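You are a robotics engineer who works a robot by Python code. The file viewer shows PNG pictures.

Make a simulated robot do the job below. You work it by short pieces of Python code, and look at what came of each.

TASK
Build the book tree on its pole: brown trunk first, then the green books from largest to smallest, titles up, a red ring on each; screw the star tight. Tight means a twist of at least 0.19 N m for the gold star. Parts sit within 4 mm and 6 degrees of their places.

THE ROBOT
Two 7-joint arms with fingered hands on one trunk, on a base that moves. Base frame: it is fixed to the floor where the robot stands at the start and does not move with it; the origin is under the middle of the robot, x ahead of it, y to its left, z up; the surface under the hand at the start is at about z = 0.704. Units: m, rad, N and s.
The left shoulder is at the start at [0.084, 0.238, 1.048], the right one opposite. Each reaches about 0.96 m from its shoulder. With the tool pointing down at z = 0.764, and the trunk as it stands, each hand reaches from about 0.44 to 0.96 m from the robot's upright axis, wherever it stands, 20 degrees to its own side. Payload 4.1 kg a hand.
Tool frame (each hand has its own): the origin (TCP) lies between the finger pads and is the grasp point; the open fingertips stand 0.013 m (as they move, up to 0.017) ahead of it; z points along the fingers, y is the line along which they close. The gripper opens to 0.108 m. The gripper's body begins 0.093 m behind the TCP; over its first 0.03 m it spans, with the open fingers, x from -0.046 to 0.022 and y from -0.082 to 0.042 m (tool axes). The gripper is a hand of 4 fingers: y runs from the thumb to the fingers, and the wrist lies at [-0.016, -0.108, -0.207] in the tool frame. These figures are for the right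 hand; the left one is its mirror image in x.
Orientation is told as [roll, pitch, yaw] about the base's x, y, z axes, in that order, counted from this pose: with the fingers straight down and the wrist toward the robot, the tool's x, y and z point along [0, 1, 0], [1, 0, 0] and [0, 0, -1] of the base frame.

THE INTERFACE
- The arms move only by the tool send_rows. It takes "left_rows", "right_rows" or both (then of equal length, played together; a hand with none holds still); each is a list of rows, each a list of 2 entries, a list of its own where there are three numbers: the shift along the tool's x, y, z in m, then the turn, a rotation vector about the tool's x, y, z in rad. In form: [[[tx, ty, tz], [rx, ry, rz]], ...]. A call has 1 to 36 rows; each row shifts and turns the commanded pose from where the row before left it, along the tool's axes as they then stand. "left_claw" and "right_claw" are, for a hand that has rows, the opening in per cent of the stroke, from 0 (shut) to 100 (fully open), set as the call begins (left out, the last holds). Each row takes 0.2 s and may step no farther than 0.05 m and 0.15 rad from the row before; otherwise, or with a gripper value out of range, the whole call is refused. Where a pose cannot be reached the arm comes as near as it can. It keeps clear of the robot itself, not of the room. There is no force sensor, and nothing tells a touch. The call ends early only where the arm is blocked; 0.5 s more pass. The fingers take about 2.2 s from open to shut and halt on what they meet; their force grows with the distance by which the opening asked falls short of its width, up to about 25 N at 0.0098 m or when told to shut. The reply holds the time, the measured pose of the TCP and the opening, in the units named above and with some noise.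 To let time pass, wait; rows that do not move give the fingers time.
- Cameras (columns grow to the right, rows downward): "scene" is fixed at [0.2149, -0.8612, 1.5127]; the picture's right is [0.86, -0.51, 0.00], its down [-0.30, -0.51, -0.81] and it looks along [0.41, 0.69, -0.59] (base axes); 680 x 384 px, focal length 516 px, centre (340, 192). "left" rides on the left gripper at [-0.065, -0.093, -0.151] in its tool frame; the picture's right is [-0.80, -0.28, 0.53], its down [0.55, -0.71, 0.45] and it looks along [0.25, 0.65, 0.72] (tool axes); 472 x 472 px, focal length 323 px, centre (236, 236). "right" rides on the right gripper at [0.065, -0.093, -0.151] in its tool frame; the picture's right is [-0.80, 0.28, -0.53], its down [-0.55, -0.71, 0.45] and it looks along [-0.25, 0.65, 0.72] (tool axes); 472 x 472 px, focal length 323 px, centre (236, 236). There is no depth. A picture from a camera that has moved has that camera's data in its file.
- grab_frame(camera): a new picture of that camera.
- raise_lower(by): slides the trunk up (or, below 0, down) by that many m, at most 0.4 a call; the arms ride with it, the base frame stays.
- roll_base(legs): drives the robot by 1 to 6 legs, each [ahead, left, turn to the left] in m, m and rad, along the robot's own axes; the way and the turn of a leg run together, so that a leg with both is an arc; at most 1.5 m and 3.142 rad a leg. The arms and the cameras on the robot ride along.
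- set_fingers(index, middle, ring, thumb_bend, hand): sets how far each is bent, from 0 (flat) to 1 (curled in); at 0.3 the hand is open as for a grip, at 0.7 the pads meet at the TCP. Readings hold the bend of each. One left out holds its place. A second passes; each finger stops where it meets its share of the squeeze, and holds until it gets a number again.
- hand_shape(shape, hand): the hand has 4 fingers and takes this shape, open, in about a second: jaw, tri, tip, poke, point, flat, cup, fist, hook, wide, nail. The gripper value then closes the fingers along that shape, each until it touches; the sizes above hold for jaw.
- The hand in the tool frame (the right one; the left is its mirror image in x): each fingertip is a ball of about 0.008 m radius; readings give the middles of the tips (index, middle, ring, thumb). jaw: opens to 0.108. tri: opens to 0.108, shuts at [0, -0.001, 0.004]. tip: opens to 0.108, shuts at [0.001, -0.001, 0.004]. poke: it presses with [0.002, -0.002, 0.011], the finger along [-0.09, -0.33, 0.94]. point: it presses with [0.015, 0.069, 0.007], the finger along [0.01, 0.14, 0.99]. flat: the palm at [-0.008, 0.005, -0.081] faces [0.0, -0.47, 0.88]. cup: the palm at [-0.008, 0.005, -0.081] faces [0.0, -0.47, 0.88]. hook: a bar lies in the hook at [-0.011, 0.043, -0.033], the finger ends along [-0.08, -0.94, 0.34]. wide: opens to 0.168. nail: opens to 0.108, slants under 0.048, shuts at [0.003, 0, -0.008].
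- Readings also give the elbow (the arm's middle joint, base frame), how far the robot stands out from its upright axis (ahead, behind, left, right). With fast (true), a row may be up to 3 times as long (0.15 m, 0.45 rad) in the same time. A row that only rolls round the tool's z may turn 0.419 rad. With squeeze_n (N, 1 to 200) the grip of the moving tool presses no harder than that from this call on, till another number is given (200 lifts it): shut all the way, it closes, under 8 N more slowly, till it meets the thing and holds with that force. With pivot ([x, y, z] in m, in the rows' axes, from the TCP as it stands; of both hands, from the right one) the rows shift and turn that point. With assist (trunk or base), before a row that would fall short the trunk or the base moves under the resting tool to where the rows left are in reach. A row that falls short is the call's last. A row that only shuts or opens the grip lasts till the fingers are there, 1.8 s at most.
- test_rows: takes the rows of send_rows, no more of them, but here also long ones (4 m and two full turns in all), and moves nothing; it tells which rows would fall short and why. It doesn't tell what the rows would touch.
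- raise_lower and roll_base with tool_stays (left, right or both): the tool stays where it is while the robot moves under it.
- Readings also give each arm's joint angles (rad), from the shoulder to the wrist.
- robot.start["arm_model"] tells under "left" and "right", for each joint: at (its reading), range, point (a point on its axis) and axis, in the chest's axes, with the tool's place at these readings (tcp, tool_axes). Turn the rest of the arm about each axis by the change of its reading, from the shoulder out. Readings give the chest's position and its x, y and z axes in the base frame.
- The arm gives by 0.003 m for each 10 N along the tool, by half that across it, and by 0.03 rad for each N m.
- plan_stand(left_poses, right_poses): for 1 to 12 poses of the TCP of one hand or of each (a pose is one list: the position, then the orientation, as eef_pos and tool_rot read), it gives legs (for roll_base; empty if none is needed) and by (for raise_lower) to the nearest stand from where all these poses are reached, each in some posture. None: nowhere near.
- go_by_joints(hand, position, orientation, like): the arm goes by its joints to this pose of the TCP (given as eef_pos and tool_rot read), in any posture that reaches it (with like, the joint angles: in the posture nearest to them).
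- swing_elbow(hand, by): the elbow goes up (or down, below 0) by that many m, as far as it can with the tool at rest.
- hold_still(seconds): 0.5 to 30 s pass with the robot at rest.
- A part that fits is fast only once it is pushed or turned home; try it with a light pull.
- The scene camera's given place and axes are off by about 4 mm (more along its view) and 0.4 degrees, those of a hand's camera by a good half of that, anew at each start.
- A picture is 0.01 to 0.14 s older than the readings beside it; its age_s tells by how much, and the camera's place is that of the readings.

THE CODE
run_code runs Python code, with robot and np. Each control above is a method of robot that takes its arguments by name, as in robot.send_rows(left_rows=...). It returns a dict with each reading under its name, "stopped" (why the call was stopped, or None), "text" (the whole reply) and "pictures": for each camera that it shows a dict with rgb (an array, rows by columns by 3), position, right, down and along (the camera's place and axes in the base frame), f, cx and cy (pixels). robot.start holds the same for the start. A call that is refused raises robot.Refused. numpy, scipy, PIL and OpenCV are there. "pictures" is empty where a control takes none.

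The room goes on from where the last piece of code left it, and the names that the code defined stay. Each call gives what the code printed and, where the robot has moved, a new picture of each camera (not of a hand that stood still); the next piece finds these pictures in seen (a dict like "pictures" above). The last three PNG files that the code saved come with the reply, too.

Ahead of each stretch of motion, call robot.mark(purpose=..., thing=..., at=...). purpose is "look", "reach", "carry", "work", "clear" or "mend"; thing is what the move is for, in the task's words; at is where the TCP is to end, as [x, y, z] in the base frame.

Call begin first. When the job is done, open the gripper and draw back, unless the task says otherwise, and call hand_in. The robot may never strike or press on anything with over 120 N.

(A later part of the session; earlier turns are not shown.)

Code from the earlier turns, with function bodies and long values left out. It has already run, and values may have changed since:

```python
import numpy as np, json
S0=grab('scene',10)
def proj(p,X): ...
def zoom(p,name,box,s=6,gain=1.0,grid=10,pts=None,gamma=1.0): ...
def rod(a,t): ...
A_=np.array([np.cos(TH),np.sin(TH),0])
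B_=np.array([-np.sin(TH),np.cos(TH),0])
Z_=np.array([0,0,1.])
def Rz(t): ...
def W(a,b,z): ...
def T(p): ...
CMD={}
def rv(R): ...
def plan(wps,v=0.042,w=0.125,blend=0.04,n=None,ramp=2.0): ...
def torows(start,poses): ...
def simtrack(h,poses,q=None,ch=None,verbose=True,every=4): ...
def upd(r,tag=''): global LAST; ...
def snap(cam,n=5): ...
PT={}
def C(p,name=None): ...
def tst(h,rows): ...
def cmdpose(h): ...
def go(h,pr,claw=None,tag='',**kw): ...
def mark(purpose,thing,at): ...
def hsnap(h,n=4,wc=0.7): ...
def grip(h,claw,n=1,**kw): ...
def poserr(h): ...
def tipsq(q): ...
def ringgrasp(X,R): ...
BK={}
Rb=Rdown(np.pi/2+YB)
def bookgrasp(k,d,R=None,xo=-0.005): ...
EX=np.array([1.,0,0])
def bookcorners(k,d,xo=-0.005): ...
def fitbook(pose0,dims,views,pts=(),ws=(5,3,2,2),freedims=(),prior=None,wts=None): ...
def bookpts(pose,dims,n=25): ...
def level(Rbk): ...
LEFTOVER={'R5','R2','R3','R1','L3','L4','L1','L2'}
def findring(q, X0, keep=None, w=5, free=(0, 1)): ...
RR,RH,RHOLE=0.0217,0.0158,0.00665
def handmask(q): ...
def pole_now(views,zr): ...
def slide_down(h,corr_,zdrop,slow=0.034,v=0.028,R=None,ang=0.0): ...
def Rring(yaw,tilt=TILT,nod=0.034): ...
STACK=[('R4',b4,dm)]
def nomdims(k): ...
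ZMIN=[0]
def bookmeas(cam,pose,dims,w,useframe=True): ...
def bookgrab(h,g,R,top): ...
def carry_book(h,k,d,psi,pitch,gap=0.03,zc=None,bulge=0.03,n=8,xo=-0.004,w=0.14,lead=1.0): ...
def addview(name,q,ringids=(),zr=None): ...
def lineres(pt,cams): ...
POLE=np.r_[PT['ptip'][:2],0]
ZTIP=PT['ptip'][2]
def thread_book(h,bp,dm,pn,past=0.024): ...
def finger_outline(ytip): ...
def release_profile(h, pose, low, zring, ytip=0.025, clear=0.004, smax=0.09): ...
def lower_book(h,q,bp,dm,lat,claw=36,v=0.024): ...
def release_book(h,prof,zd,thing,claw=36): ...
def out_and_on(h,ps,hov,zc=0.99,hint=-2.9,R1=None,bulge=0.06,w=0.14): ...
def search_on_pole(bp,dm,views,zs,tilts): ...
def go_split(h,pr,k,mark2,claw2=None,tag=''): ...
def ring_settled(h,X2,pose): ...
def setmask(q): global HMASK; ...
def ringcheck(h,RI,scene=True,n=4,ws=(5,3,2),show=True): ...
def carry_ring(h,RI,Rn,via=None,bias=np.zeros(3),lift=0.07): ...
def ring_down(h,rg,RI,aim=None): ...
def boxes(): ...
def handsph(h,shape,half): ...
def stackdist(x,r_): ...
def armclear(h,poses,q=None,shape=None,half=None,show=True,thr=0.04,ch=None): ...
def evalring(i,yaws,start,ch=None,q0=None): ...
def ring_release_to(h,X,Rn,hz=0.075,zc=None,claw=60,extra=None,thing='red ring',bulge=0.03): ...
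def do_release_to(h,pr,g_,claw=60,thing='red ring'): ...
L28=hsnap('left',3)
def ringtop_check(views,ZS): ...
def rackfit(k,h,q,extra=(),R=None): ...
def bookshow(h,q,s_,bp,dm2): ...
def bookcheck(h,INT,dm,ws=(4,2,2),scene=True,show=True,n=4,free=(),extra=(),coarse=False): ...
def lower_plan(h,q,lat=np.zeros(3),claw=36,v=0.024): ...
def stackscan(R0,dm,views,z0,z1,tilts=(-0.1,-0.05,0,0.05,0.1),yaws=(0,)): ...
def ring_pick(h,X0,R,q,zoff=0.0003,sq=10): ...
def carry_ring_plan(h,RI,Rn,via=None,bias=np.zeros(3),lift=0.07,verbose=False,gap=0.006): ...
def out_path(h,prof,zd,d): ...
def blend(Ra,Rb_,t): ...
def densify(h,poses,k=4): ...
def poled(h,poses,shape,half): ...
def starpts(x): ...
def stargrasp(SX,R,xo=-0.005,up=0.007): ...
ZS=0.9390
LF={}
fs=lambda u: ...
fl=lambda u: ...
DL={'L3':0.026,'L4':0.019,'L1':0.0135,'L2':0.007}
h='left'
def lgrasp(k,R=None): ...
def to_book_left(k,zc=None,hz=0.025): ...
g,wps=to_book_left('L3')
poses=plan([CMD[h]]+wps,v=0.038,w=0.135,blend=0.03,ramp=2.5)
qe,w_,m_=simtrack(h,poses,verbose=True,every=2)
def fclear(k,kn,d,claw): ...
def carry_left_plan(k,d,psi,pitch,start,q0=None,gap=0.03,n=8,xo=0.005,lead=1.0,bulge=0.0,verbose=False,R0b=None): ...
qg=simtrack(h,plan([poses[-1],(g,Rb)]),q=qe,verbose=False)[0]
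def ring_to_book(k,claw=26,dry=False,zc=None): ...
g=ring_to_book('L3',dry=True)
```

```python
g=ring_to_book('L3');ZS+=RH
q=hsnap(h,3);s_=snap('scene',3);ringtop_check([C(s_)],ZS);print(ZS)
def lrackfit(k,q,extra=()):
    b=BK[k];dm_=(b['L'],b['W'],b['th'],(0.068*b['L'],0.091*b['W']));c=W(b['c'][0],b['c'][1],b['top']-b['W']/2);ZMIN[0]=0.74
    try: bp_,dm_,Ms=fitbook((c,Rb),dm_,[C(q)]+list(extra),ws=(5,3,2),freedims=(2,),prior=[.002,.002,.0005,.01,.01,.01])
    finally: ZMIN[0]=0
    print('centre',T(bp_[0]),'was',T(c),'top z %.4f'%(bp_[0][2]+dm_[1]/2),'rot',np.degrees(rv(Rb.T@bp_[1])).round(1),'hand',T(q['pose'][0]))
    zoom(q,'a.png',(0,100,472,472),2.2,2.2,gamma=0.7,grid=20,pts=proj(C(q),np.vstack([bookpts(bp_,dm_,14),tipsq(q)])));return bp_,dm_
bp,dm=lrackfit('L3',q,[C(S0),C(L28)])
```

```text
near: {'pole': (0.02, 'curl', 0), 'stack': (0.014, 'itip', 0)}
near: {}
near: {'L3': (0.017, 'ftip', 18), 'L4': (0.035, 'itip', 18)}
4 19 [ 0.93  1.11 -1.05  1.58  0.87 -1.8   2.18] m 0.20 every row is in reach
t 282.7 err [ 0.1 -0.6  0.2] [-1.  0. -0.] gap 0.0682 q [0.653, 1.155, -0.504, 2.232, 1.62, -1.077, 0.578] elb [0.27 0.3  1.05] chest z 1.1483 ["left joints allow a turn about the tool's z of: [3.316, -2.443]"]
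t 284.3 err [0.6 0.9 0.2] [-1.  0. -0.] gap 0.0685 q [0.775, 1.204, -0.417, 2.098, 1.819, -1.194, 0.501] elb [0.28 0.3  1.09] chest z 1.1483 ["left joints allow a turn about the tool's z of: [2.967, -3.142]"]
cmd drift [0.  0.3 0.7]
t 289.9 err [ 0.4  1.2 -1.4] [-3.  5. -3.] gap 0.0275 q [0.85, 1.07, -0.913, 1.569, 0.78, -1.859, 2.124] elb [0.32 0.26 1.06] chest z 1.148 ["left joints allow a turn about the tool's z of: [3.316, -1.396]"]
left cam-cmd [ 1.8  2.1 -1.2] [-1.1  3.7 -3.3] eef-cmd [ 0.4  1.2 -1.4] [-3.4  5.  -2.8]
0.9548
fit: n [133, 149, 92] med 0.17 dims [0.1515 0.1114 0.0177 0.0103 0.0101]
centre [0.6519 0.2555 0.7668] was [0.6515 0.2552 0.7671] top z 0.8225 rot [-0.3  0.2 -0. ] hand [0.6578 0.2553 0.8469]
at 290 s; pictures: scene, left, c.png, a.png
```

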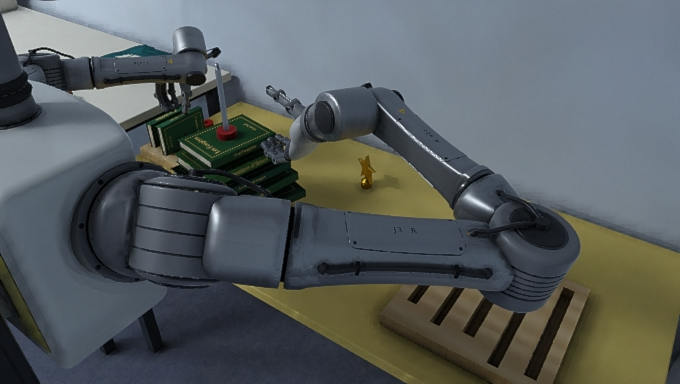

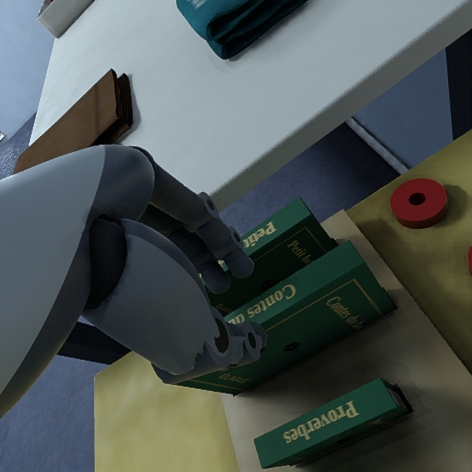

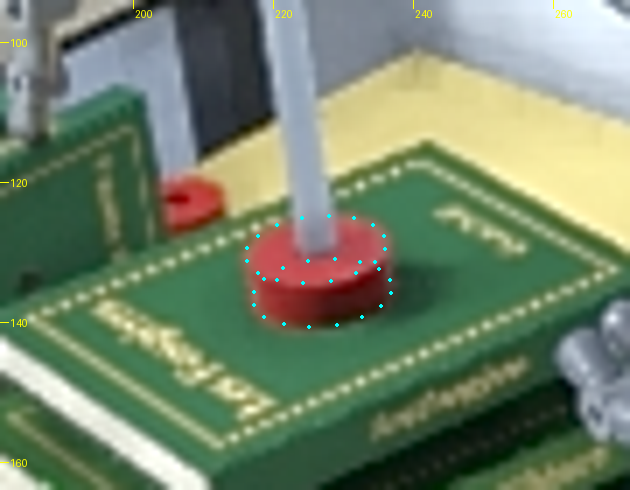

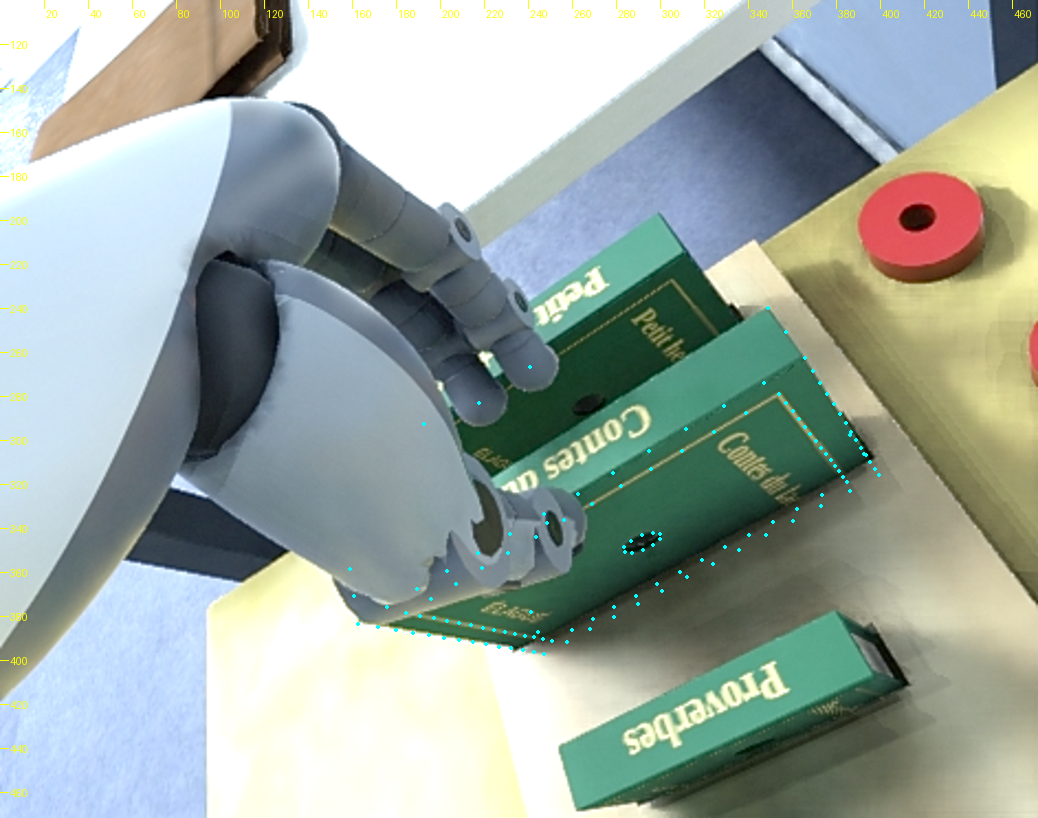

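```python
LH3=q
BK['L3']['th']=0.0177;dm=(0.1515,0.1114,0.0177,(0.0103,0.0101))
g=g+0.001*Z_
bookgrab(h,g,Rb,BK['L3']['top'])
LEFTOVER.discard('L3')
P_,INT,_=carry_left_plan('L3',DL['L3'],-0.2,0.07,CMD[h],verbose=True,xo=0.006)
pr=(P_,torows(CMD[h],P_));print(tst(h,pr[1])['text'].split('\n')[0])
```

```text
t 290.8 err [ 0.8  1.  -2.5] [-3.  5. -4.] gap 0.0275 q [0.829, 1.047, -0.949, 1.536, 0.761, -1.805, 2.143] elb [0.32 0.26 1.04] chest z 1.1481 ["left joints allow a turn about the tool's z of: [3.316, -1.396]"]
t 291.7 err [-0.5  0.4  0.7] [-3.  5. -3.] gap 0.0275 q [0.815, 1.035, -0.955, 1.522, 0.749, -1.789, 2.149] elb [0.32 0.26 1.03] chest z 1.1481 ["left joints allow a turn about the tool's z of: [1.745, -1.222]"]
t 292.8 err [-0.5  0.6  0.2] [-3.  5. -4.] gap 0.0139 q [0.815, 1.035, -0.955, 1.522, 0.749, -1.787, 2.149] elb [0.32 0.26 1.03] chest z 1.1481 ["left joints allow a turn about the tool's z of: [1.745, -1.222]"]
[[-0.0094, 0.0116, 0.0036], [0.0106, 0.0126, 0.0039], [0.0271, 0.0134, 0.0013], [0.0006, -0.0156, 0.0031]]
0 tcp [0.66 0.25 0.81] [ 0.83  1.04 -0.96  1.53  0.76 -1.8   2.15] e0.000 elb [0.32 0.26 1.04] wr [0.64 0.15 1.02] pole 0.21
3 tcp [0.66 0.25 0.9 ] [ 0.95  1.13 -0.93  1.61  0.87 -1.91  2.12] e0.000 elb [0.32 0.27 1.09] wr [0.64 0.15 1.11] pole 0.21
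6 tcp [0.63 0.21 0.98] [ 1.    1.26 -0.77  1.71  1.28 -1.91  2.11] e0.000 elb [0.3  0.29 1.14] wr [0.62 0.18 1.21] pole 0.24
9 tcp [0.61 0.16 1.04] [ 1.04  1.35 -0.66  1.7   1.69 -1.84  2.1 ] e0.000 elb [0.28 0.31 1.17] wr [0.6  0.21 1.27] pole 0.30
12 tcp [0.58 0.1  1.09] [ 1.03  1.4  -0.58  1.66  2.07 -1.75  2.07] e0.000 elb [0.26 0.31 1.18] wr [0.58 0.24 1.28] pole 0.34
15 tcp [0.56 0.05 1.13] [ 0.96  1.42 -0.5   1.65  2.4  -1.64  2.05] e0.000 elb [0.25 0.32 1.18] wr [0.57 0.25 1.26] pole 0.36
18 tcp [ 0.53 -0.03  1.15] [ 0.91  1.38 -0.45  1.82  2.52 -1.44  2.14] e0.000 elb [0.26 0.32 1.16] wr [0.56 0.18 1.24] pole 0.30
20 tcp [ 0.53 -0.06  1.14] [ 0.9   1.35 -0.46  1.89  2.49 -1.37  2.19] e0.000 elb [0.26 0.32 1.15] wr [0.55 0.16 1.23] pole 0.28
psi -0.2 n 21 q [ 0.9   1.35 -0.46  1.89  2.49 -1.37  2.19] margin 0.07 near: {'L2': (0.037, 'ttip', 0), 'L4': (0.013, 'finger', 0), 'pole': (0.018, 'ftip', 20)}
0 [0.575 0.245 0.722] [0.726 0.264 0.833]
3 [0.575 0.244 0.812] [0.726 0.263 0.923]
6 [0.55  0.165 0.89 ] [0.703 0.225 1.001]
9 [0.521 0.083 0.963] [0.679 0.181 1.059]
12 [0.491 0.011 1.038] [0.655 0.136 1.106]
15 [ 0.461 -0.05   1.112] [0.63  0.087 1.142]
18 [ 0.436 -0.134  1.135] [0.606 0.005 1.161]
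every row is in reach
at 293 s; pictures: scene, left
```

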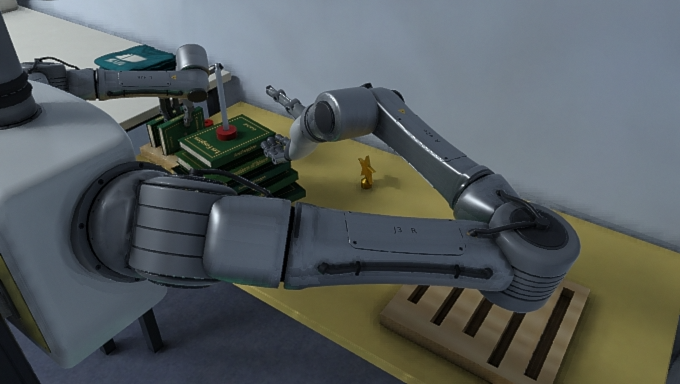

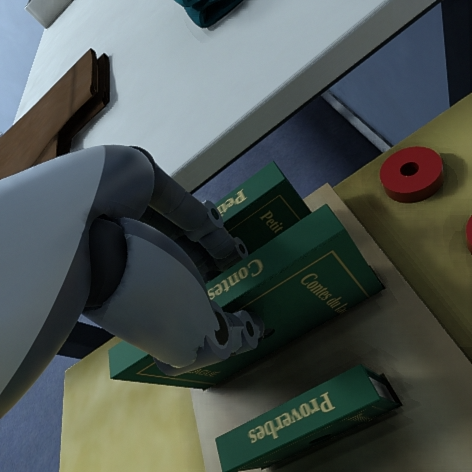

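```python
def carry_left_plan(k,d,psi,pitch,start,q0=None,gap=0.04,n=8,xo=0.005,lead=1.0,ex=-0.2,verbose=False):
    b=BK[k];g_,R0b=start
    Rend=Rz(psi)@R0b@rod(EX,np.pi/2+pitch);zd=Rend[:,2]*[1,1,0];zd/=np.linalg.norm(zd)
    zmid=ZTIP+b['th']/2
    end=POLE+(zmid+0.032)*Z_-(b['W']-d+gap)*zd-xo*Rend[:,0]
    fin=POLE+(zmid+0.018)*Z_-(b['W']/2-d-0.001)*zd-xo*Rend[:,0]
    z1=max([BK[j]['top'] for j in LEFTOVER if j!=k and BK[j]['c'][1]<b['c'][1]]+[0.75])+0.02+b['W']-d
    top=np.array([g_[0],g_[1],z1]);wps=[]
    for t in np.arange(1,n+1)/n:
        p=top+(end-top)*t+0.02*np.sin(np.pi*t)*Z_
        wps.append((p,Rz(psi*t+ex*np.sin(np.pi*t**0.5))@R0b@rod(EX,(np.pi/2+pitch)*t**lead)))
    wps+=[(fin+0.012*Z_-0.025*zd,Rend),(fin,Rend)]
    poses=plan([start,(top,R0b)]+wps,v=0.038,w=0.13,blend=0.02,ramp=3.5)
    qe,w_,m_=simtrack('left',poses,q=q0,verbose=verbose,every=3);print('psi',psi,'n',len(poses),'q',qe.round(2),'margin %.2f'%m_,end=' ');armclear('left',poses,q=q0,shape='jaw',half=0.01)
    cs=bookcorners(k,d,xo);X=np.array([[T(p+R@c_) for c_ in cs] for p,R in poses])
    if verbose:
        for i in range(0,len(X),2):print(i,X[i].min(0).round(3),X[i].max(0).round(3))
    INT=(np.array([xo,0,0])+rod(EX,-pitch)@np.array([0,0,b['W']/2-d-0.001]),rod(EX,-pitch))
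    return poses,INT,qe
P_,INT,_=carry_left_plan('L3',DL['L3'],-0.2,0.07,CMD[h],verbose=True,xo=0.006)
pr=(P_,torows(CMD[h],P_));print(tst(h,pr[1])['text'].split('\n')[0])
```

```text
0 tcp [0.66 0.25 0.81] [ 0.83  1.04 -0.96  1.53  0.76 -1.8   2.15] e0.000 elb [0.32 0.26 1.04] wr [0.64 0.15 1.02] pole 0.21
3 tcp [0.66 0.25 0.9 ] [ 0.94  1.14 -0.93  1.62  0.88 -1.9   2.11] e0.000 elb [0.32 0.27 1.09] wr [0.64 0.15 1.11] pole 0.21
6 tcp [0.63 0.21 0.96] [ 0.98  1.28 -0.8   1.73  1.23 -1.81  1.93] e0.000 elb [0.29 0.3  1.14] wr [0.61 0.18 1.19] pole 0.24
9 tcp [0.61 0.16 1.03] [ 1.06  1.34 -0.7   1.66  1.68 -1.83  1.89] e0.000 elb [0.29 0.3  1.17] wr [0.61 0.22 1.26] pole 0.30
12 tcp [0.58 0.11 1.09] [ 1.07  1.38 -0.64  1.59  2.08 -1.79  1.94] e0.000 elb [0.27 0.31 1.18] wr [0.6  0.24 1.27] pole 0.35
15 tcp [0.56 0.06 1.13] [ 0.99  1.42 -0.55  1.61  2.45 -1.66  1.99] e0.000 elb [0.25 0.32 1.18] wr [0.58 0.25 1.26] pole 0.37
18 tcp [ 0.53 -0.03  1.14] [ 0.94  1.4  -0.51  1.82  2.54 -1.42  2.12] e0.000 elb [0.25 0.32 1.17] wr [0.56 0.18 1.24] pole 0.30
20 tcp [ 0.53 -0.06  1.13] [ 0.93  1.38 -0.51  1.89  2.51 -1.35  2.16] e0.000 elb [0.26 0.32 1.16] wr [0.55 0.16 1.23] pole 0.28
psi -0.2 n 21 q [ 0.93  1.38 -0.51  1.89  2.51 -1.35  2.16] margin 0.10 near: {'L2': (0.037, 'ttip', 0), 'L4': (0.013, 'finger', 0), 'pole': (0.017, 'ftip', 20)}
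0 [0.575 0.245 0.722] [0.726 0.264 0.833]
2 [0.575 0.245 0.773] [0.726 0.264 0.884]
4 [0.566 0.215 0.831] [0.72  0.259 0.944]
6 [0.547 0.159 0.874] [0.706 0.244 0.985]
8 [0.524 0.103 0.927] [0.69  0.215 1.029]
10 [0.503 0.053 0.981] [0.673 0.183 1.069]
12 [0.483 0.009 1.035] [0.656 0.148 1.101]
14 [ 0.466 -0.03   1.089] [0.638 0.112 1.129]
16 [ 0.45  -0.068  1.136] [0.62  0.071 1.159]
18 [ 0.436 -0.135  1.134] [0.606 0.004 1.16 ]
20 [ 0.431 -0.162  1.124] [ 0.601 -0.022  1.149]
every row is in reach
at 293 s; pictures: scene
```

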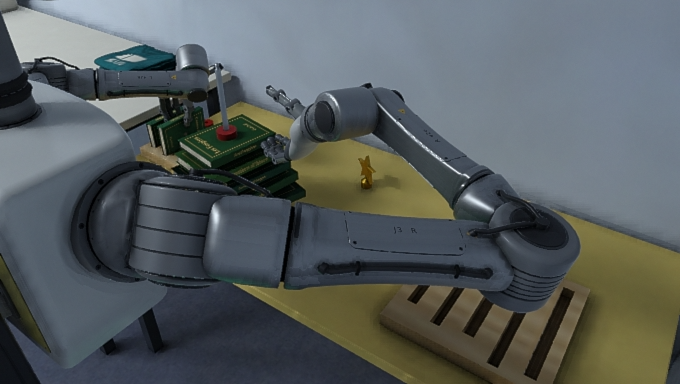

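```python
mark('carry','green book (6th largest)',pr[0][-1][0])
r=go(h,pr,tag='book over')
def rshow(qr,bp,dm,name='c.png'):
    cr=C(qr);u=proj(cr,bp[0]);x0,y0=int(max(0,u[0]-110)),int(min(472-160,u[1]-80))
    zoom(qr,name,(x0,y0,x0+220,y0+160),5,1.6,gamma=0.7,grid=20,pts=proj(cr,np.vstack([bookpts(bp,dm,10),POLE+ZTIP*Z_])))
qr=hsnap('right',3)
bp,INT,dm,q,s_=bookcheck(h,INT,dm,ws=(3,2,2),free=(0,1,2,3,4),coarse=True,extra=[C(qr)]);rshow(qr,bp,dm)
```

```text
t 297.5 err [-1.4 -0.3 -0.5] [-0.  2. -2.] gap 0.0104 q [0.878, 1.354, -0.445, 1.913, 2.48, -1.363, 2.19] elb [0.26 0.32 1.15] chest z 1.1488 ["left joints allow a turn about the tool's z of: [4.538, -1.047]"]
right cam-cmd [-1.3  0.  -0.6] [-2.1  0.1  1.4] eef-cmd [-2.3  0.8 -2. ] [-0.6  0.5  0.7]
left cam-cmd [ 1.2  0.1 -2.9] [-0.5  3.9  0.5] eef-cmd [-1.4 -0.3 -0.5] [-0.3  2.3 -1.7]
fit: n [180, 276, 90] med 0.28 dims [0.1515 0.1114 0.0177 0.0103 0.0101]
fit: n [180, 276, 90] med 0.28 dims [0.1515 0.1114 0.0177 0.0103 0.0101]
fit: n [180, 276, 91] med 0.28 dims [0.1515 0.1114 0.0177 0.0103 0.0101]
fit: n [180, 276, 91] med 0.28 dims [0.1515 0.1114 0.0177 0.0103 0.0101]
fit: n [180, 276, 90] med 0.28 dims [0.1515 0.1114 0.0177 0.0103 0.0101]
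fit: n [178, 281, 94] med 0.21 dims [0.1506 0.1124 0.0172 0.0103 0.0108]
bottom hole - pole (table axes) mm [ 0.3 -0.2] z 1.1283 tilt deg [2.6 2.2] in tool [ 0.0053 -0.0015  0.0355] [-1.3  0.8 -2. ]
at 297 s; pictures: scene, left, b.png, a.png, c.png
```

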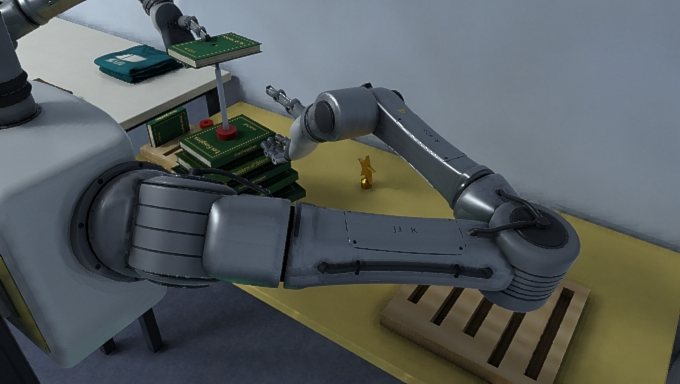

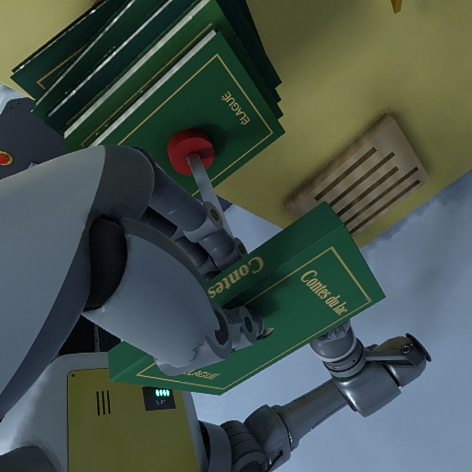

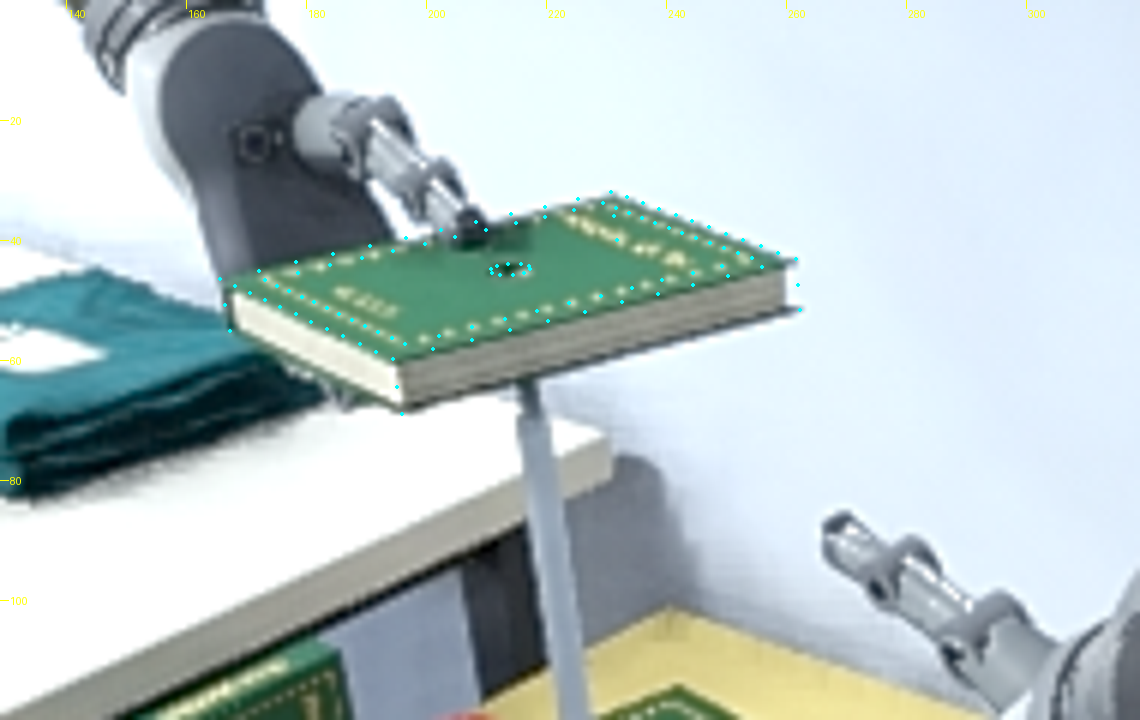

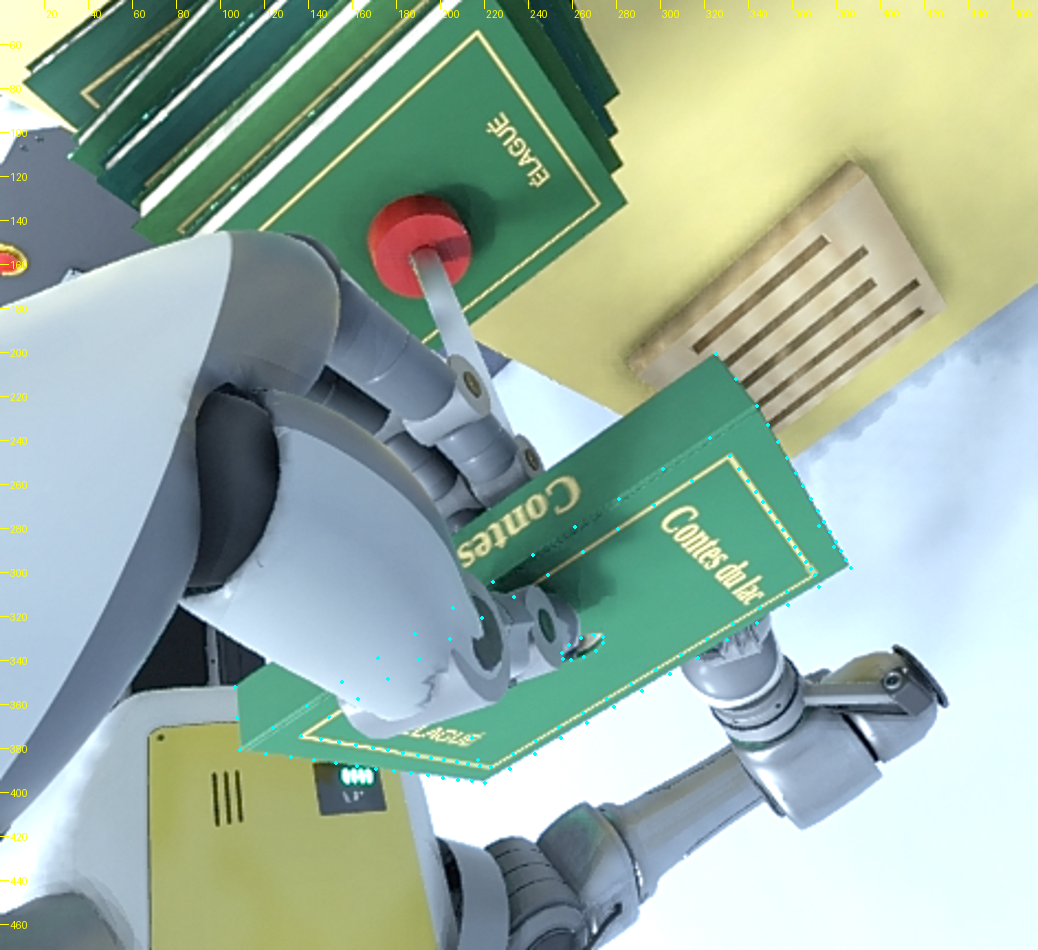

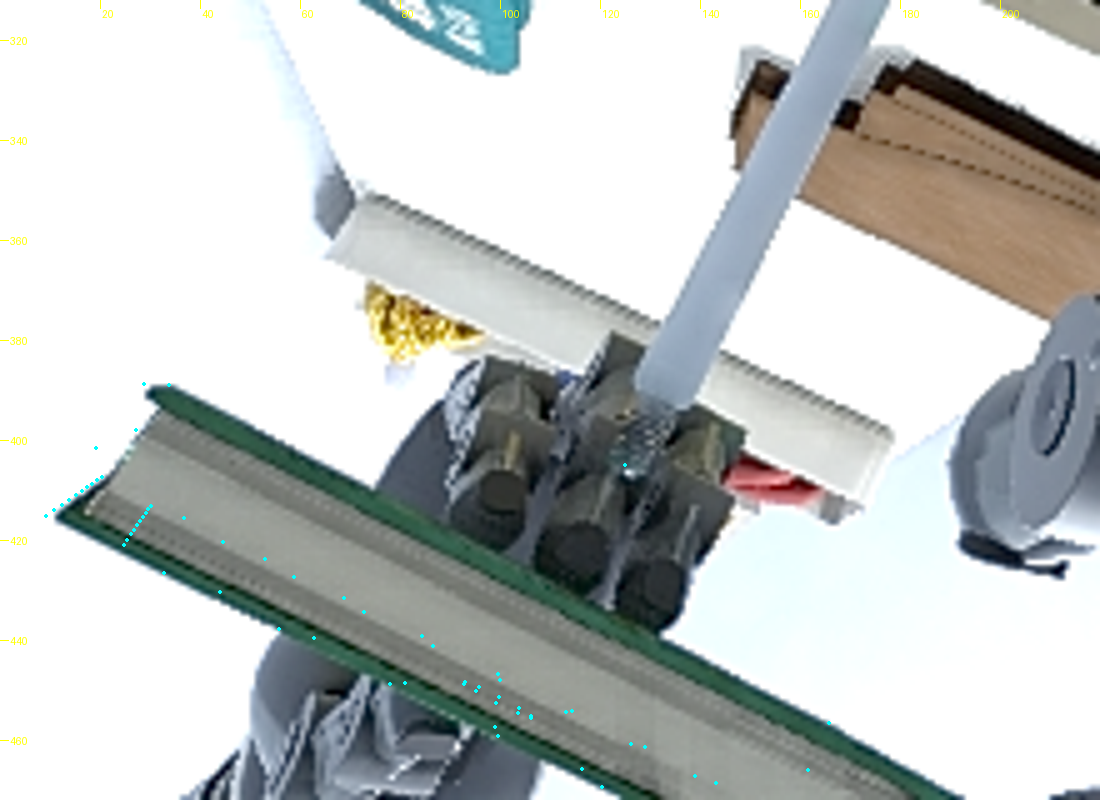

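```python
r=thread_book(h,bp,dm,POLE,past=0.024)
qr=hsnap('right',3)
bp,INT,dm,q,s_=bookcheck(h,INT,dm,n=3,extra=[C(qr)])
for cl in(40,60,85):
    prof_,zd_=release_profile(h,q['pose'],STACK[-1][1:],ZS,ytip=0.0078+cl/100*0.0535);print(cl,'tcp z %.3f'%prof_[0,1],prof_[::3,2].round(3))
CL=85;pr,prof,zd=lower_plan(h,q,claw=CL)
evalring(8,(-0.2,0,0.1,0.2,0.35,0.5),(W(0.6,0.1,1.05),Rring(0.0)),q0=[0.853, 0.757, -0.651, 1.187, 1.59, -1.019, 0.04])
```

```text
t 299.6 err [-0.1  0.8  1. ] [-1. -1. -1.] gap 0.0103 q [0.82, 1.347, -0.471, 1.955, 2.393, -1.314, 2.133] elb [0.26 0.32 1.13] chest z 1.1488 ["left joints allow a turn about the tool's z of: [4.363, -1.047]"]
right cam-cmd [-1.2  0.1 -0.7] [-2.3  0.3  1.2] eef-cmd [-2.2  0.8 -2.1] [-2.6  0.3  1.7]
left cam-cmd [ 1.4  1.9 -1. ] [-1.8 -2.5 -0.1] eef-cmd [-0.1  0.8  1. ] [-1.4 -0.9 -1.5]
fit: n [202, 285, 239] med 0.21 dims [0.1506 0.1124 0.0172 0.0103 0.0108]
bottom hole - pole (table axes) mm [0.9 0.8] z 1.0846 tilt deg [-0.1 -0.1] in tool [ 0.0053 -0.0015  0.0355] [-1.5  0.9 -2.1]
40 tcp z 1.009 [ 0.033  0.03   0.028  0.026  0.023  0.02   0.011  0.002 -0.002 -0.002 -0.002 -0.002 -0.002 -0.002 -0.002 -0.002]
60 tcp z 1.014 [ 0.027  0.026  0.024  0.023  0.021  0.017  0.009  0.002 -0.002 -0.002 -0.002 -0.002 -0.002 -0.002 -0.002 -0.002]
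85 tcp z 1.020 [ 0.02   0.02   0.019  0.018  0.016  0.012  0.008  0.002 -0.002 -0.002 -0.002 -0.002 -0.002 -0.002 -0.002 -0.002]
n 6 q [ 0.71  1.29 -0.51  1.96  2.3  -1.27  2.05] arm-pole 0.22 margin 0.48 hand-pole (np.float64(0.02), 5, 6)
near: {'pole': (0.016, 'ftip', 0), 'stack': (0.017, 'finger', 5)}
every row is in reach
dz -0.0708; fingertip tops over ring [ 0.02   0.019  0.018  0.012  0.005 -0.002 -0.002 -0.002 -0.002 -0.002]
ring 8 yaw -0.2 [ 1.1   0.42 -0.55  0.32  1.61 -0.92 -0.35] m 0.29 err 0.021 near: {'stack': (0.012, 'elbow', 0), 'L1': (0.038, 'wrist', 0)}
ring 8 yaw 0 [ 0.96  0.53 -0.71  0.7   1.45 -0.72  0.16] m 0.50 err 0.000 near: {'stack': (0.033, 'elbow', 0)}
ring 8 yaw 0.1 [ 0.9   0.57 -0.77  0.86  1.28 -0.65  0.46] m 0.50 err 0.000 near: {}
ring 8 yaw 0.2 [ 0.86  0.59 -0.82  0.95  1.09 -0.61  0.75] m 0.50 err 0.000 near: {}
ring 8 yaw 0.35 [ 0.82  0.6  -0.84  1.04  0.8  -0.61  1.12] m 0.50 err 0.000 near: {'stack': (0.017, 'fore', 0)}
ring 8 yaw 0.5 [ 0.79  0.58 -0.84  1.08  0.56 -0.67  1.43] m 0.50 err 0.000 near: {'stack': (-0.004, 'fore', 0)}
at 300 s; pictures: scene, left, b.png, a.png
```

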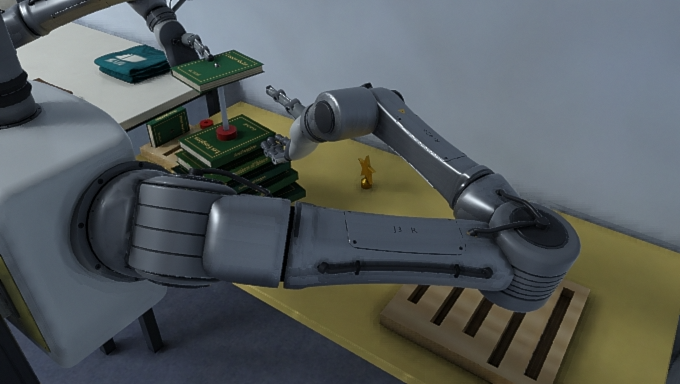

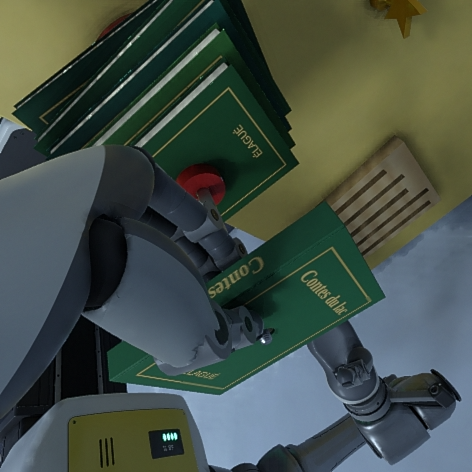

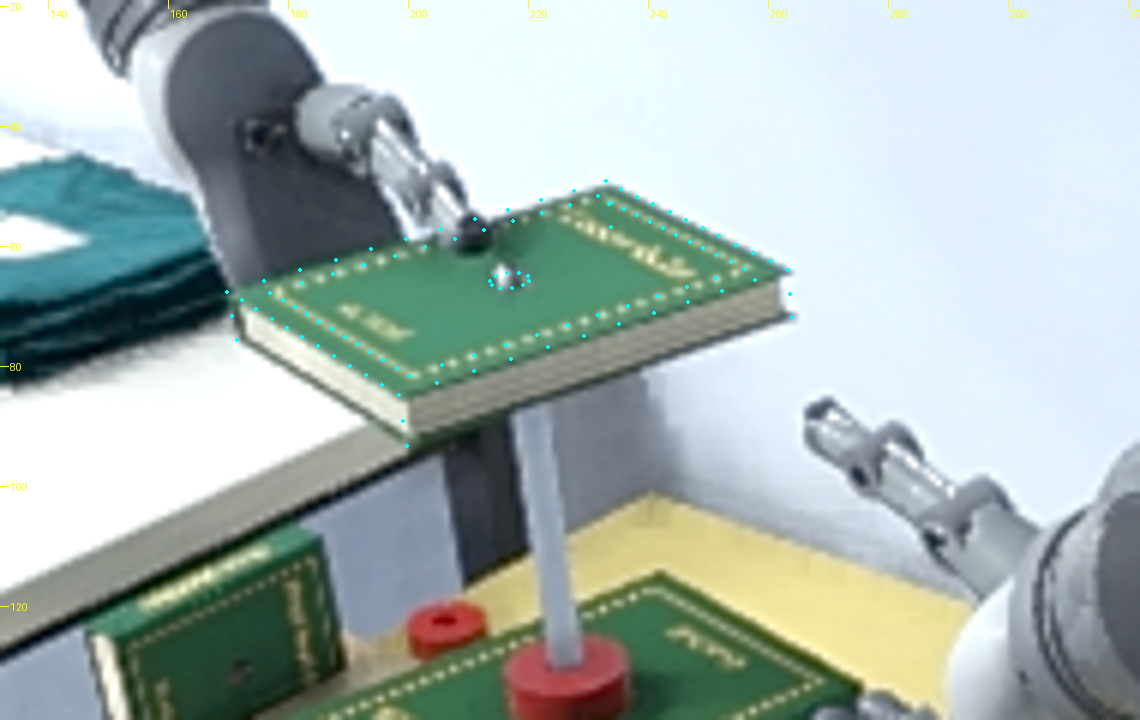

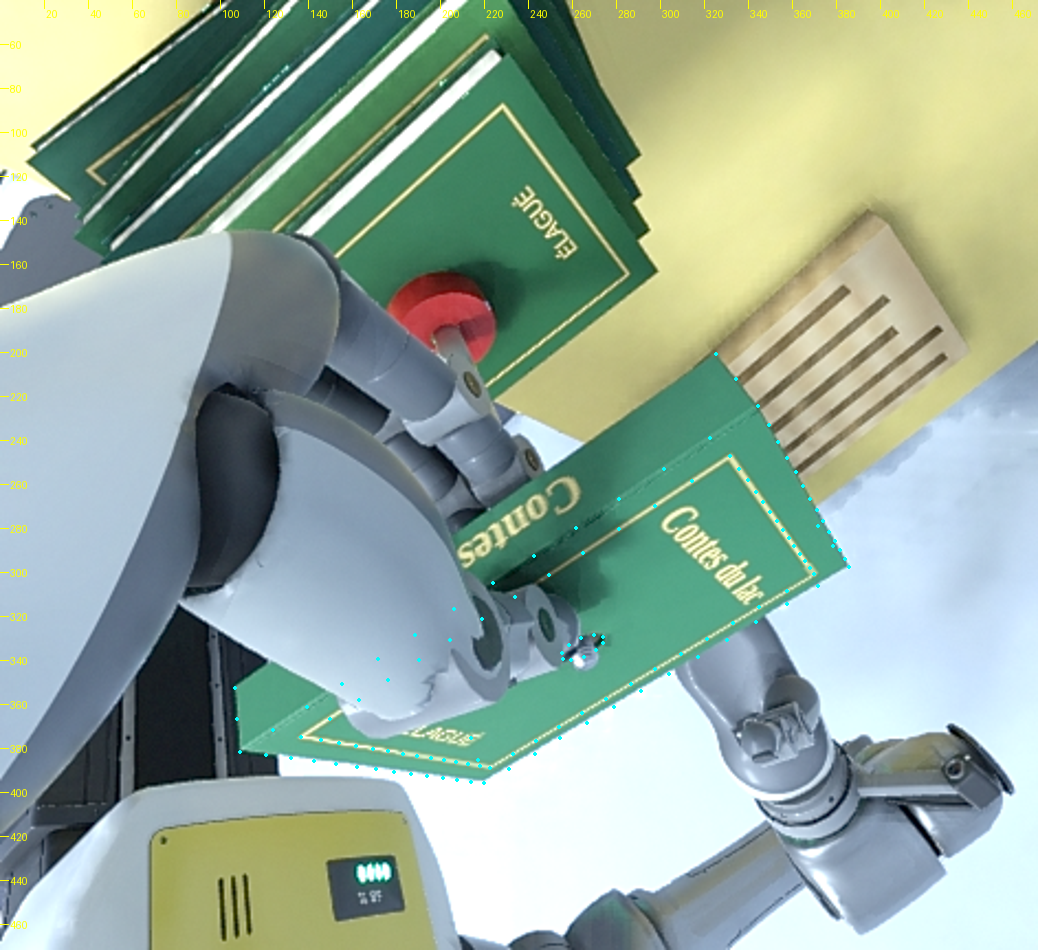

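```python
r=go(h,pr,tag='book down')
assert poserr(h)<0.005
mark('clear','green book (6th largest)',CMD[h][0]-0.09*zd);r=grip(h,CL)
dmL3=dm
q=hsnap(h,2);s_=snap('scene',2);qr=hsnap('right',2)
b_=stackscan(level(bp[1]),dm,[C(q),C(s_),C(qr)],ZS,ZS+0.04)
rshow(qr,b_,dm)
def book_to_ring(prof,zd,d,i,yaw,thing,via=None,dry=False,hz=0.075,verbose=False):
    p,R=CMD[h];ps1=out_path(h,prof,zd,d);ps1+=[(ps1[-1][0]-0.016*zd+0.004*Z_,R),(ps1[-1][0]-0.022*zd+0.006*Z_,R)]
    Rn=Rring(yaw);g_=ringgrasp(PT['r%d'%i],Rn);hov=g_+hz*Z_;p1=ps1[-1][0]
    if via is None:
        mid=hov+0.45*(p1-hov)*[1,1,0];mid[2]=0.97;via=[(mid,0.6)]
    wps=[(x,blend(R,Rn,t)) for x,t in via]+[(hov+0.04*Z_,blend(R,Rn,0.97)),(hov,Rn)]
    ps2=plan([(p1,R)]+wps,v=0.038,w=0.135,blend=0.04,ramp=2.5)
    q1,_,m1=simtrack(h,ps1,verbose=False);armclear(h,ps1,shape='jaw',half=0.047)
    q2,_,m2=simtrack(h,ps2,q=q1,verbose=verbose,every=2);armclear(h,[(p1,R)]+ps2[:5],q=q1,shape='tip',half=0.054);armclear(h,ps2,q=q1,shape='tip',half=0.035)
    q3,_,m3=simtrack(h,plan([ps2[-1],(g_,Rn)]),q=q2,verbose=False);armclear(h,[(g_,Rn)],q=q3,shape='tip',half=0.035)
    tx=tst(h,torows(CMD[h],ps1+ps2+[(g_,Rn)]))['text'].split('\n')[0];print(len(ps1),len(ps2),q2.round(2),q3.round(2),'m %.2f %.2f'%(m2,m3),tx)
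    if dry:return
    assert tx.startswith('every')
    go(h,(ps1,torows(CMD[h],ps1)),tag='out')
    mark('reach','red ring',g_);upd(robot.hand_shape(shape='tip',hand=h));c=cmdpose(h);print('cmd drift',((c[0]-CMD[h][0])*1000).round(1))
    if np.linalg.norm(c[0]-CMD[h][0])>0.002:CMD[h]=c
    go(h,(ps2,torows(CMD[h],ps2)),claw=60,tag='to ring');return Rn
STACK.append(('L3',(np.r_[POLE[:2],ZS+dm[2]/2],level(b_[1])),dm))
book_to_ring(prof,zd,0.021,8,0.15,'x',dry=True,verbose=True)
```

```text
t 301.3 err [ 1.5 -0.3  0.4] [-2. -1. -3.] gap 0.0101 q [0.714, 1.306, -0.52, 1.965, 2.307, -1.251, 2.042] elb [0.25 0.32 1.11] chest z 1.1488 ["left joints allow a turn about the tool's z of: [4.014, -1.222]"]
t 303.8 err [ 1.4 -0.1  0.6] [-2. -1. -2.] gap 0.0937 q [0.714, 1.306, -0.52, 1.965, 2.309, -1.251, 2.042] elb [0.25 0.32 1.11] chest z 1.1488 ["left joints allow a turn about the tool's z of: [4.014, -1.222]"]
left cam-cmd [ 1.2  0.6 -1. ] [-2.   0.5 -1.1] eef-cmd [ 1.4 -0.1  0.6] [-2.4 -0.5 -1.5]
right cam-cmd [-1.2  0.  -0.7] [-2.2  0.3  1.2] eef-cmd [-2.2  0.8 -2.1] [-2.6  0.4 -0.3]
[(593, np.float64(0.97), -0.1), (557, np.float64(0.973), -0.1), (555, np.float64(0.97), -0.05)]
fit: n [161, 254, 256] med 0.24 dims [0.1506 0.1124 0.0172 0.0103 0.0108]
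centre - pole mm [0.5 0.1] bottom 0.9703 top 0.9875 tilt [-3.7 -4.9]
out path [(6, 0), (18, -2), (30, -6), (34, -9)]
near: {'pole': (0.021, 'ftip', 0), 'stack': (-0.009, 'index', 0)}
0 tcp [0.55 0.03 1.02] [ 0.68  1.31 -0.45  1.73  2.33 -1.46  1.86] e0.000 elb [0.24 0.32 1.1 ] wr [0.57 0.23 1.12] pole 0.30
2 tcp [0.59 0.02 1.  ] [ 0.77  1.24 -0.49  1.69  2.15 -1.46  1.76] e0.000 elb [0.27 0.31 1.09] wr [0.6  0.22 1.13] pole 0.28
4 tcp [0.63 0.02 0.99] [ 0.85  1.17 -0.54  1.64  1.95 -1.44  1.61] e0.000 elb [0.3  0.29 1.09] wr [0.63 0.19 1.15] pole 0.26
6 tcp [0.67 0.01 0.98] [ 0.91  1.1  -0.59  1.6   1.76 -1.38  1.47] e0.000 elb [0.32 0.27 1.09] wr [0.65 0.17 1.15] pole 0.24
8 tcp [0.72 0.01 0.96] [ 0.94  1.03 -0.65  1.55  1.56 -1.27  1.31] e0.000 elb [0.34 0.25 1.08] wr [0.67 0.15 1.14] pole 0.22
10 tcp [ 0.77 -0.    0.91] [ 0.95  0.92 -0.72  1.44  1.38 -1.11  1.13] e0.000 elb [0.36 0.22 1.05] wr [0.69 0.13 1.09] pole 0.21
12 tcp [ 0.82 -0.01  0.86] [ 0.95  0.8  -0.78  1.27  1.23 -0.92  0.94] e0.000 elb [0.38 0.19 1.03] wr [0.72 0.11 1.03] pole 0.20
14 tcp [ 0.84 -0.01  0.8 ] [ 0.92  0.71 -0.82  1.13  1.15 -0.74  0.8 ] e0.000 elb [0.39 0.16 1.  ] wr [0.72 0.1  0.97] pole 0.19
15 tcp [ 0.84 -0.01  0.79] [ 0.91  0.7  -0.82  1.12  1.14 -0.72  0.79] e0.000 elb [0.39 0.16 1.  ] wr [0.72 0.1  0.96] pole 0.19
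near: {}
near: {}
near: {}
8 16 [ 0.91  0.7  -0.82  1.12  1.14 -0.72  0.79] [ 0.89  0.6  -0.84  0.91  1.22 -0.6   0.62] m 0.53 0.88 every row is in reach
at 304 s; pictures: scene, left, c.png
```

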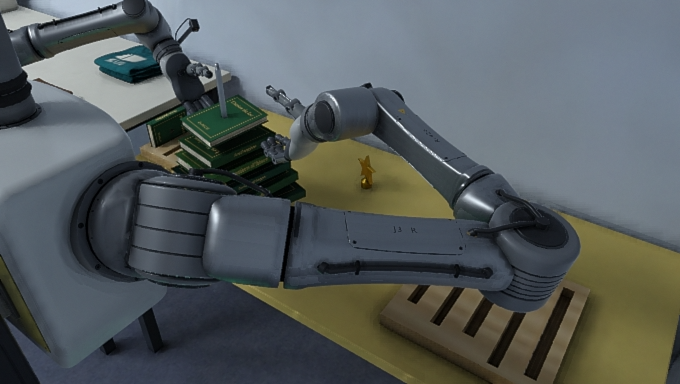

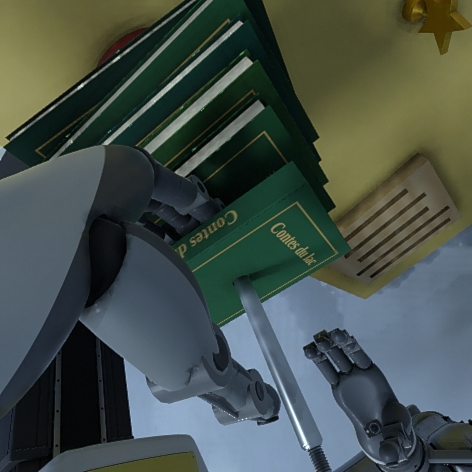

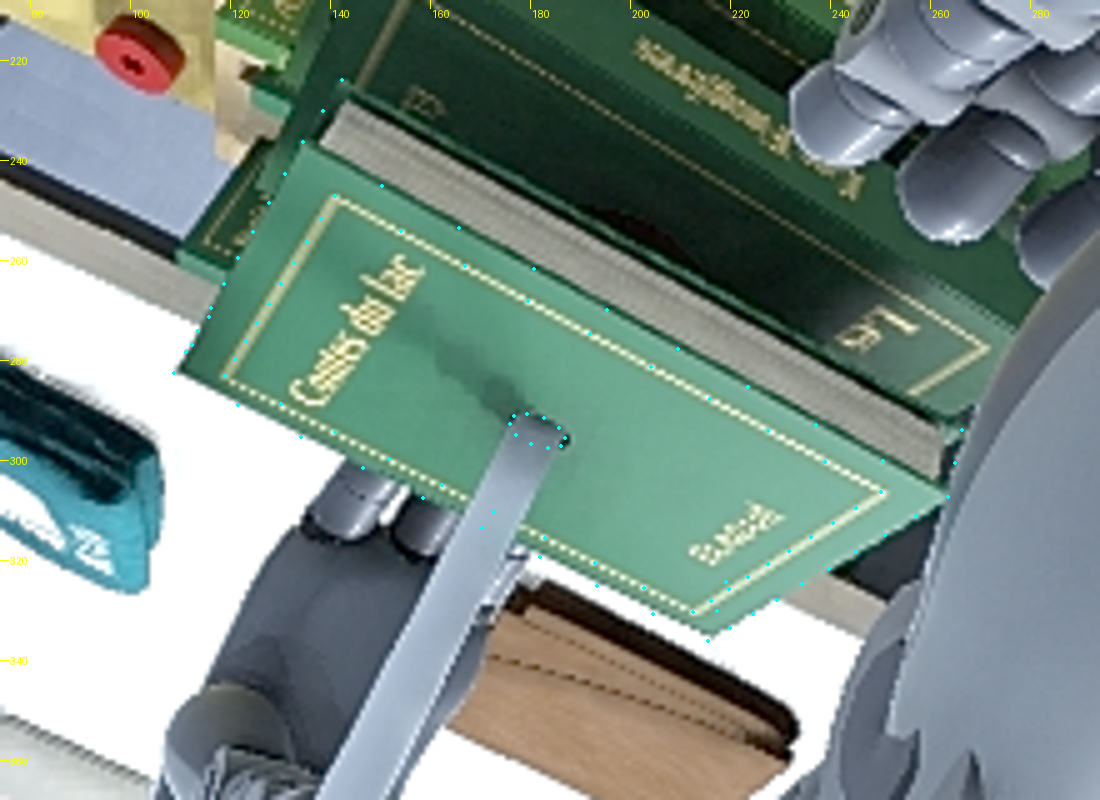

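```python
Rn=book_to_ring(prof,zd,0.021,8,0.15,'x')
ql=hsnap(h,3);s_=snap('scene',3);qr=hsnap('right',3)
bb=stackscan(level(b_[1]),dmL3,[C(s_),C(qr)],ZS-0.003,ZS+0.012,tilts=(-0.05,0,0.05),yaws=(-0.06,0,0.06))
rshow(qr,bb,dmL3);X=findring(ql,PT['r8'])
STACK[-1]=('L3',bb,dmL3)
```

```text
out path [(6, 0), (18, -2), (30, -6), (34, -9)]
near: {'pole': (0.021, 'ftip', 0), 'stack': (-0.009, 'index', 0)}
near: {}
near: {}
near: {}
8 16 [ 0.91  0.7  -0.82  1.12  1.14 -0.72  0.79] [ 0.89  0.6  -0.84  0.91  1.22 -0.6   0.62] m 0.53 0.88 every row is in reach
t 305.8 err [1.  1.5 0.5] [-4. -1.  1.] gap 0.0937 q [0.674, 1.344, -0.475, 1.745, 2.379, -1.433, 1.855] elb [0.23 0.33 1.11] chest z 1.1488 ["left joints allow a turn about the tool's z of: [3.491, -1.047]"]
cmd drift [0.8 0.  0.9]
t 311.4 err [ 0.3 -2.   0.9] [ 1.  6. -1.] gap 0.0677 q [0.911, 0.714, -0.831, 1.141, 1.133, -0.723, 0.81] elb [0.38 0.16 0.99] chest z 1.1473 ["left joints allow a turn about the tool's z of: [0.698, -1.222]"]
left cam-cmd [ 1.8 -0.7  1.1] [ 1.2  4.1 -3.7] eef-cmd [ 0.3 -2.   0.9] [ 1.2  5.5 -1.3]
right cam-cmd [-1.  -0.3 -0.9] [-1.5  0.5  1.3] eef-cmd [-2.   0.4 -2.4] [-0.6  0.8  2.7]
[(510, np.float64(0.955), 0), (508, np.float64(0.955), 0), (488, np.float64(0.958), 0)]
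fit: n [270, 231] med 0.22 dims [0.1506 0.1124 0.0172 0.0103 0.0108]
centre - pole mm [ 0.4 -0.4] bottom 0.9564 top 0.9736 tilt [0.3 0.1]
ring at [0.7724 0.3375] moved mm [0.7 0.1] n 47 med 0.08
at 311 s; pictures: scene, left, c.png
```

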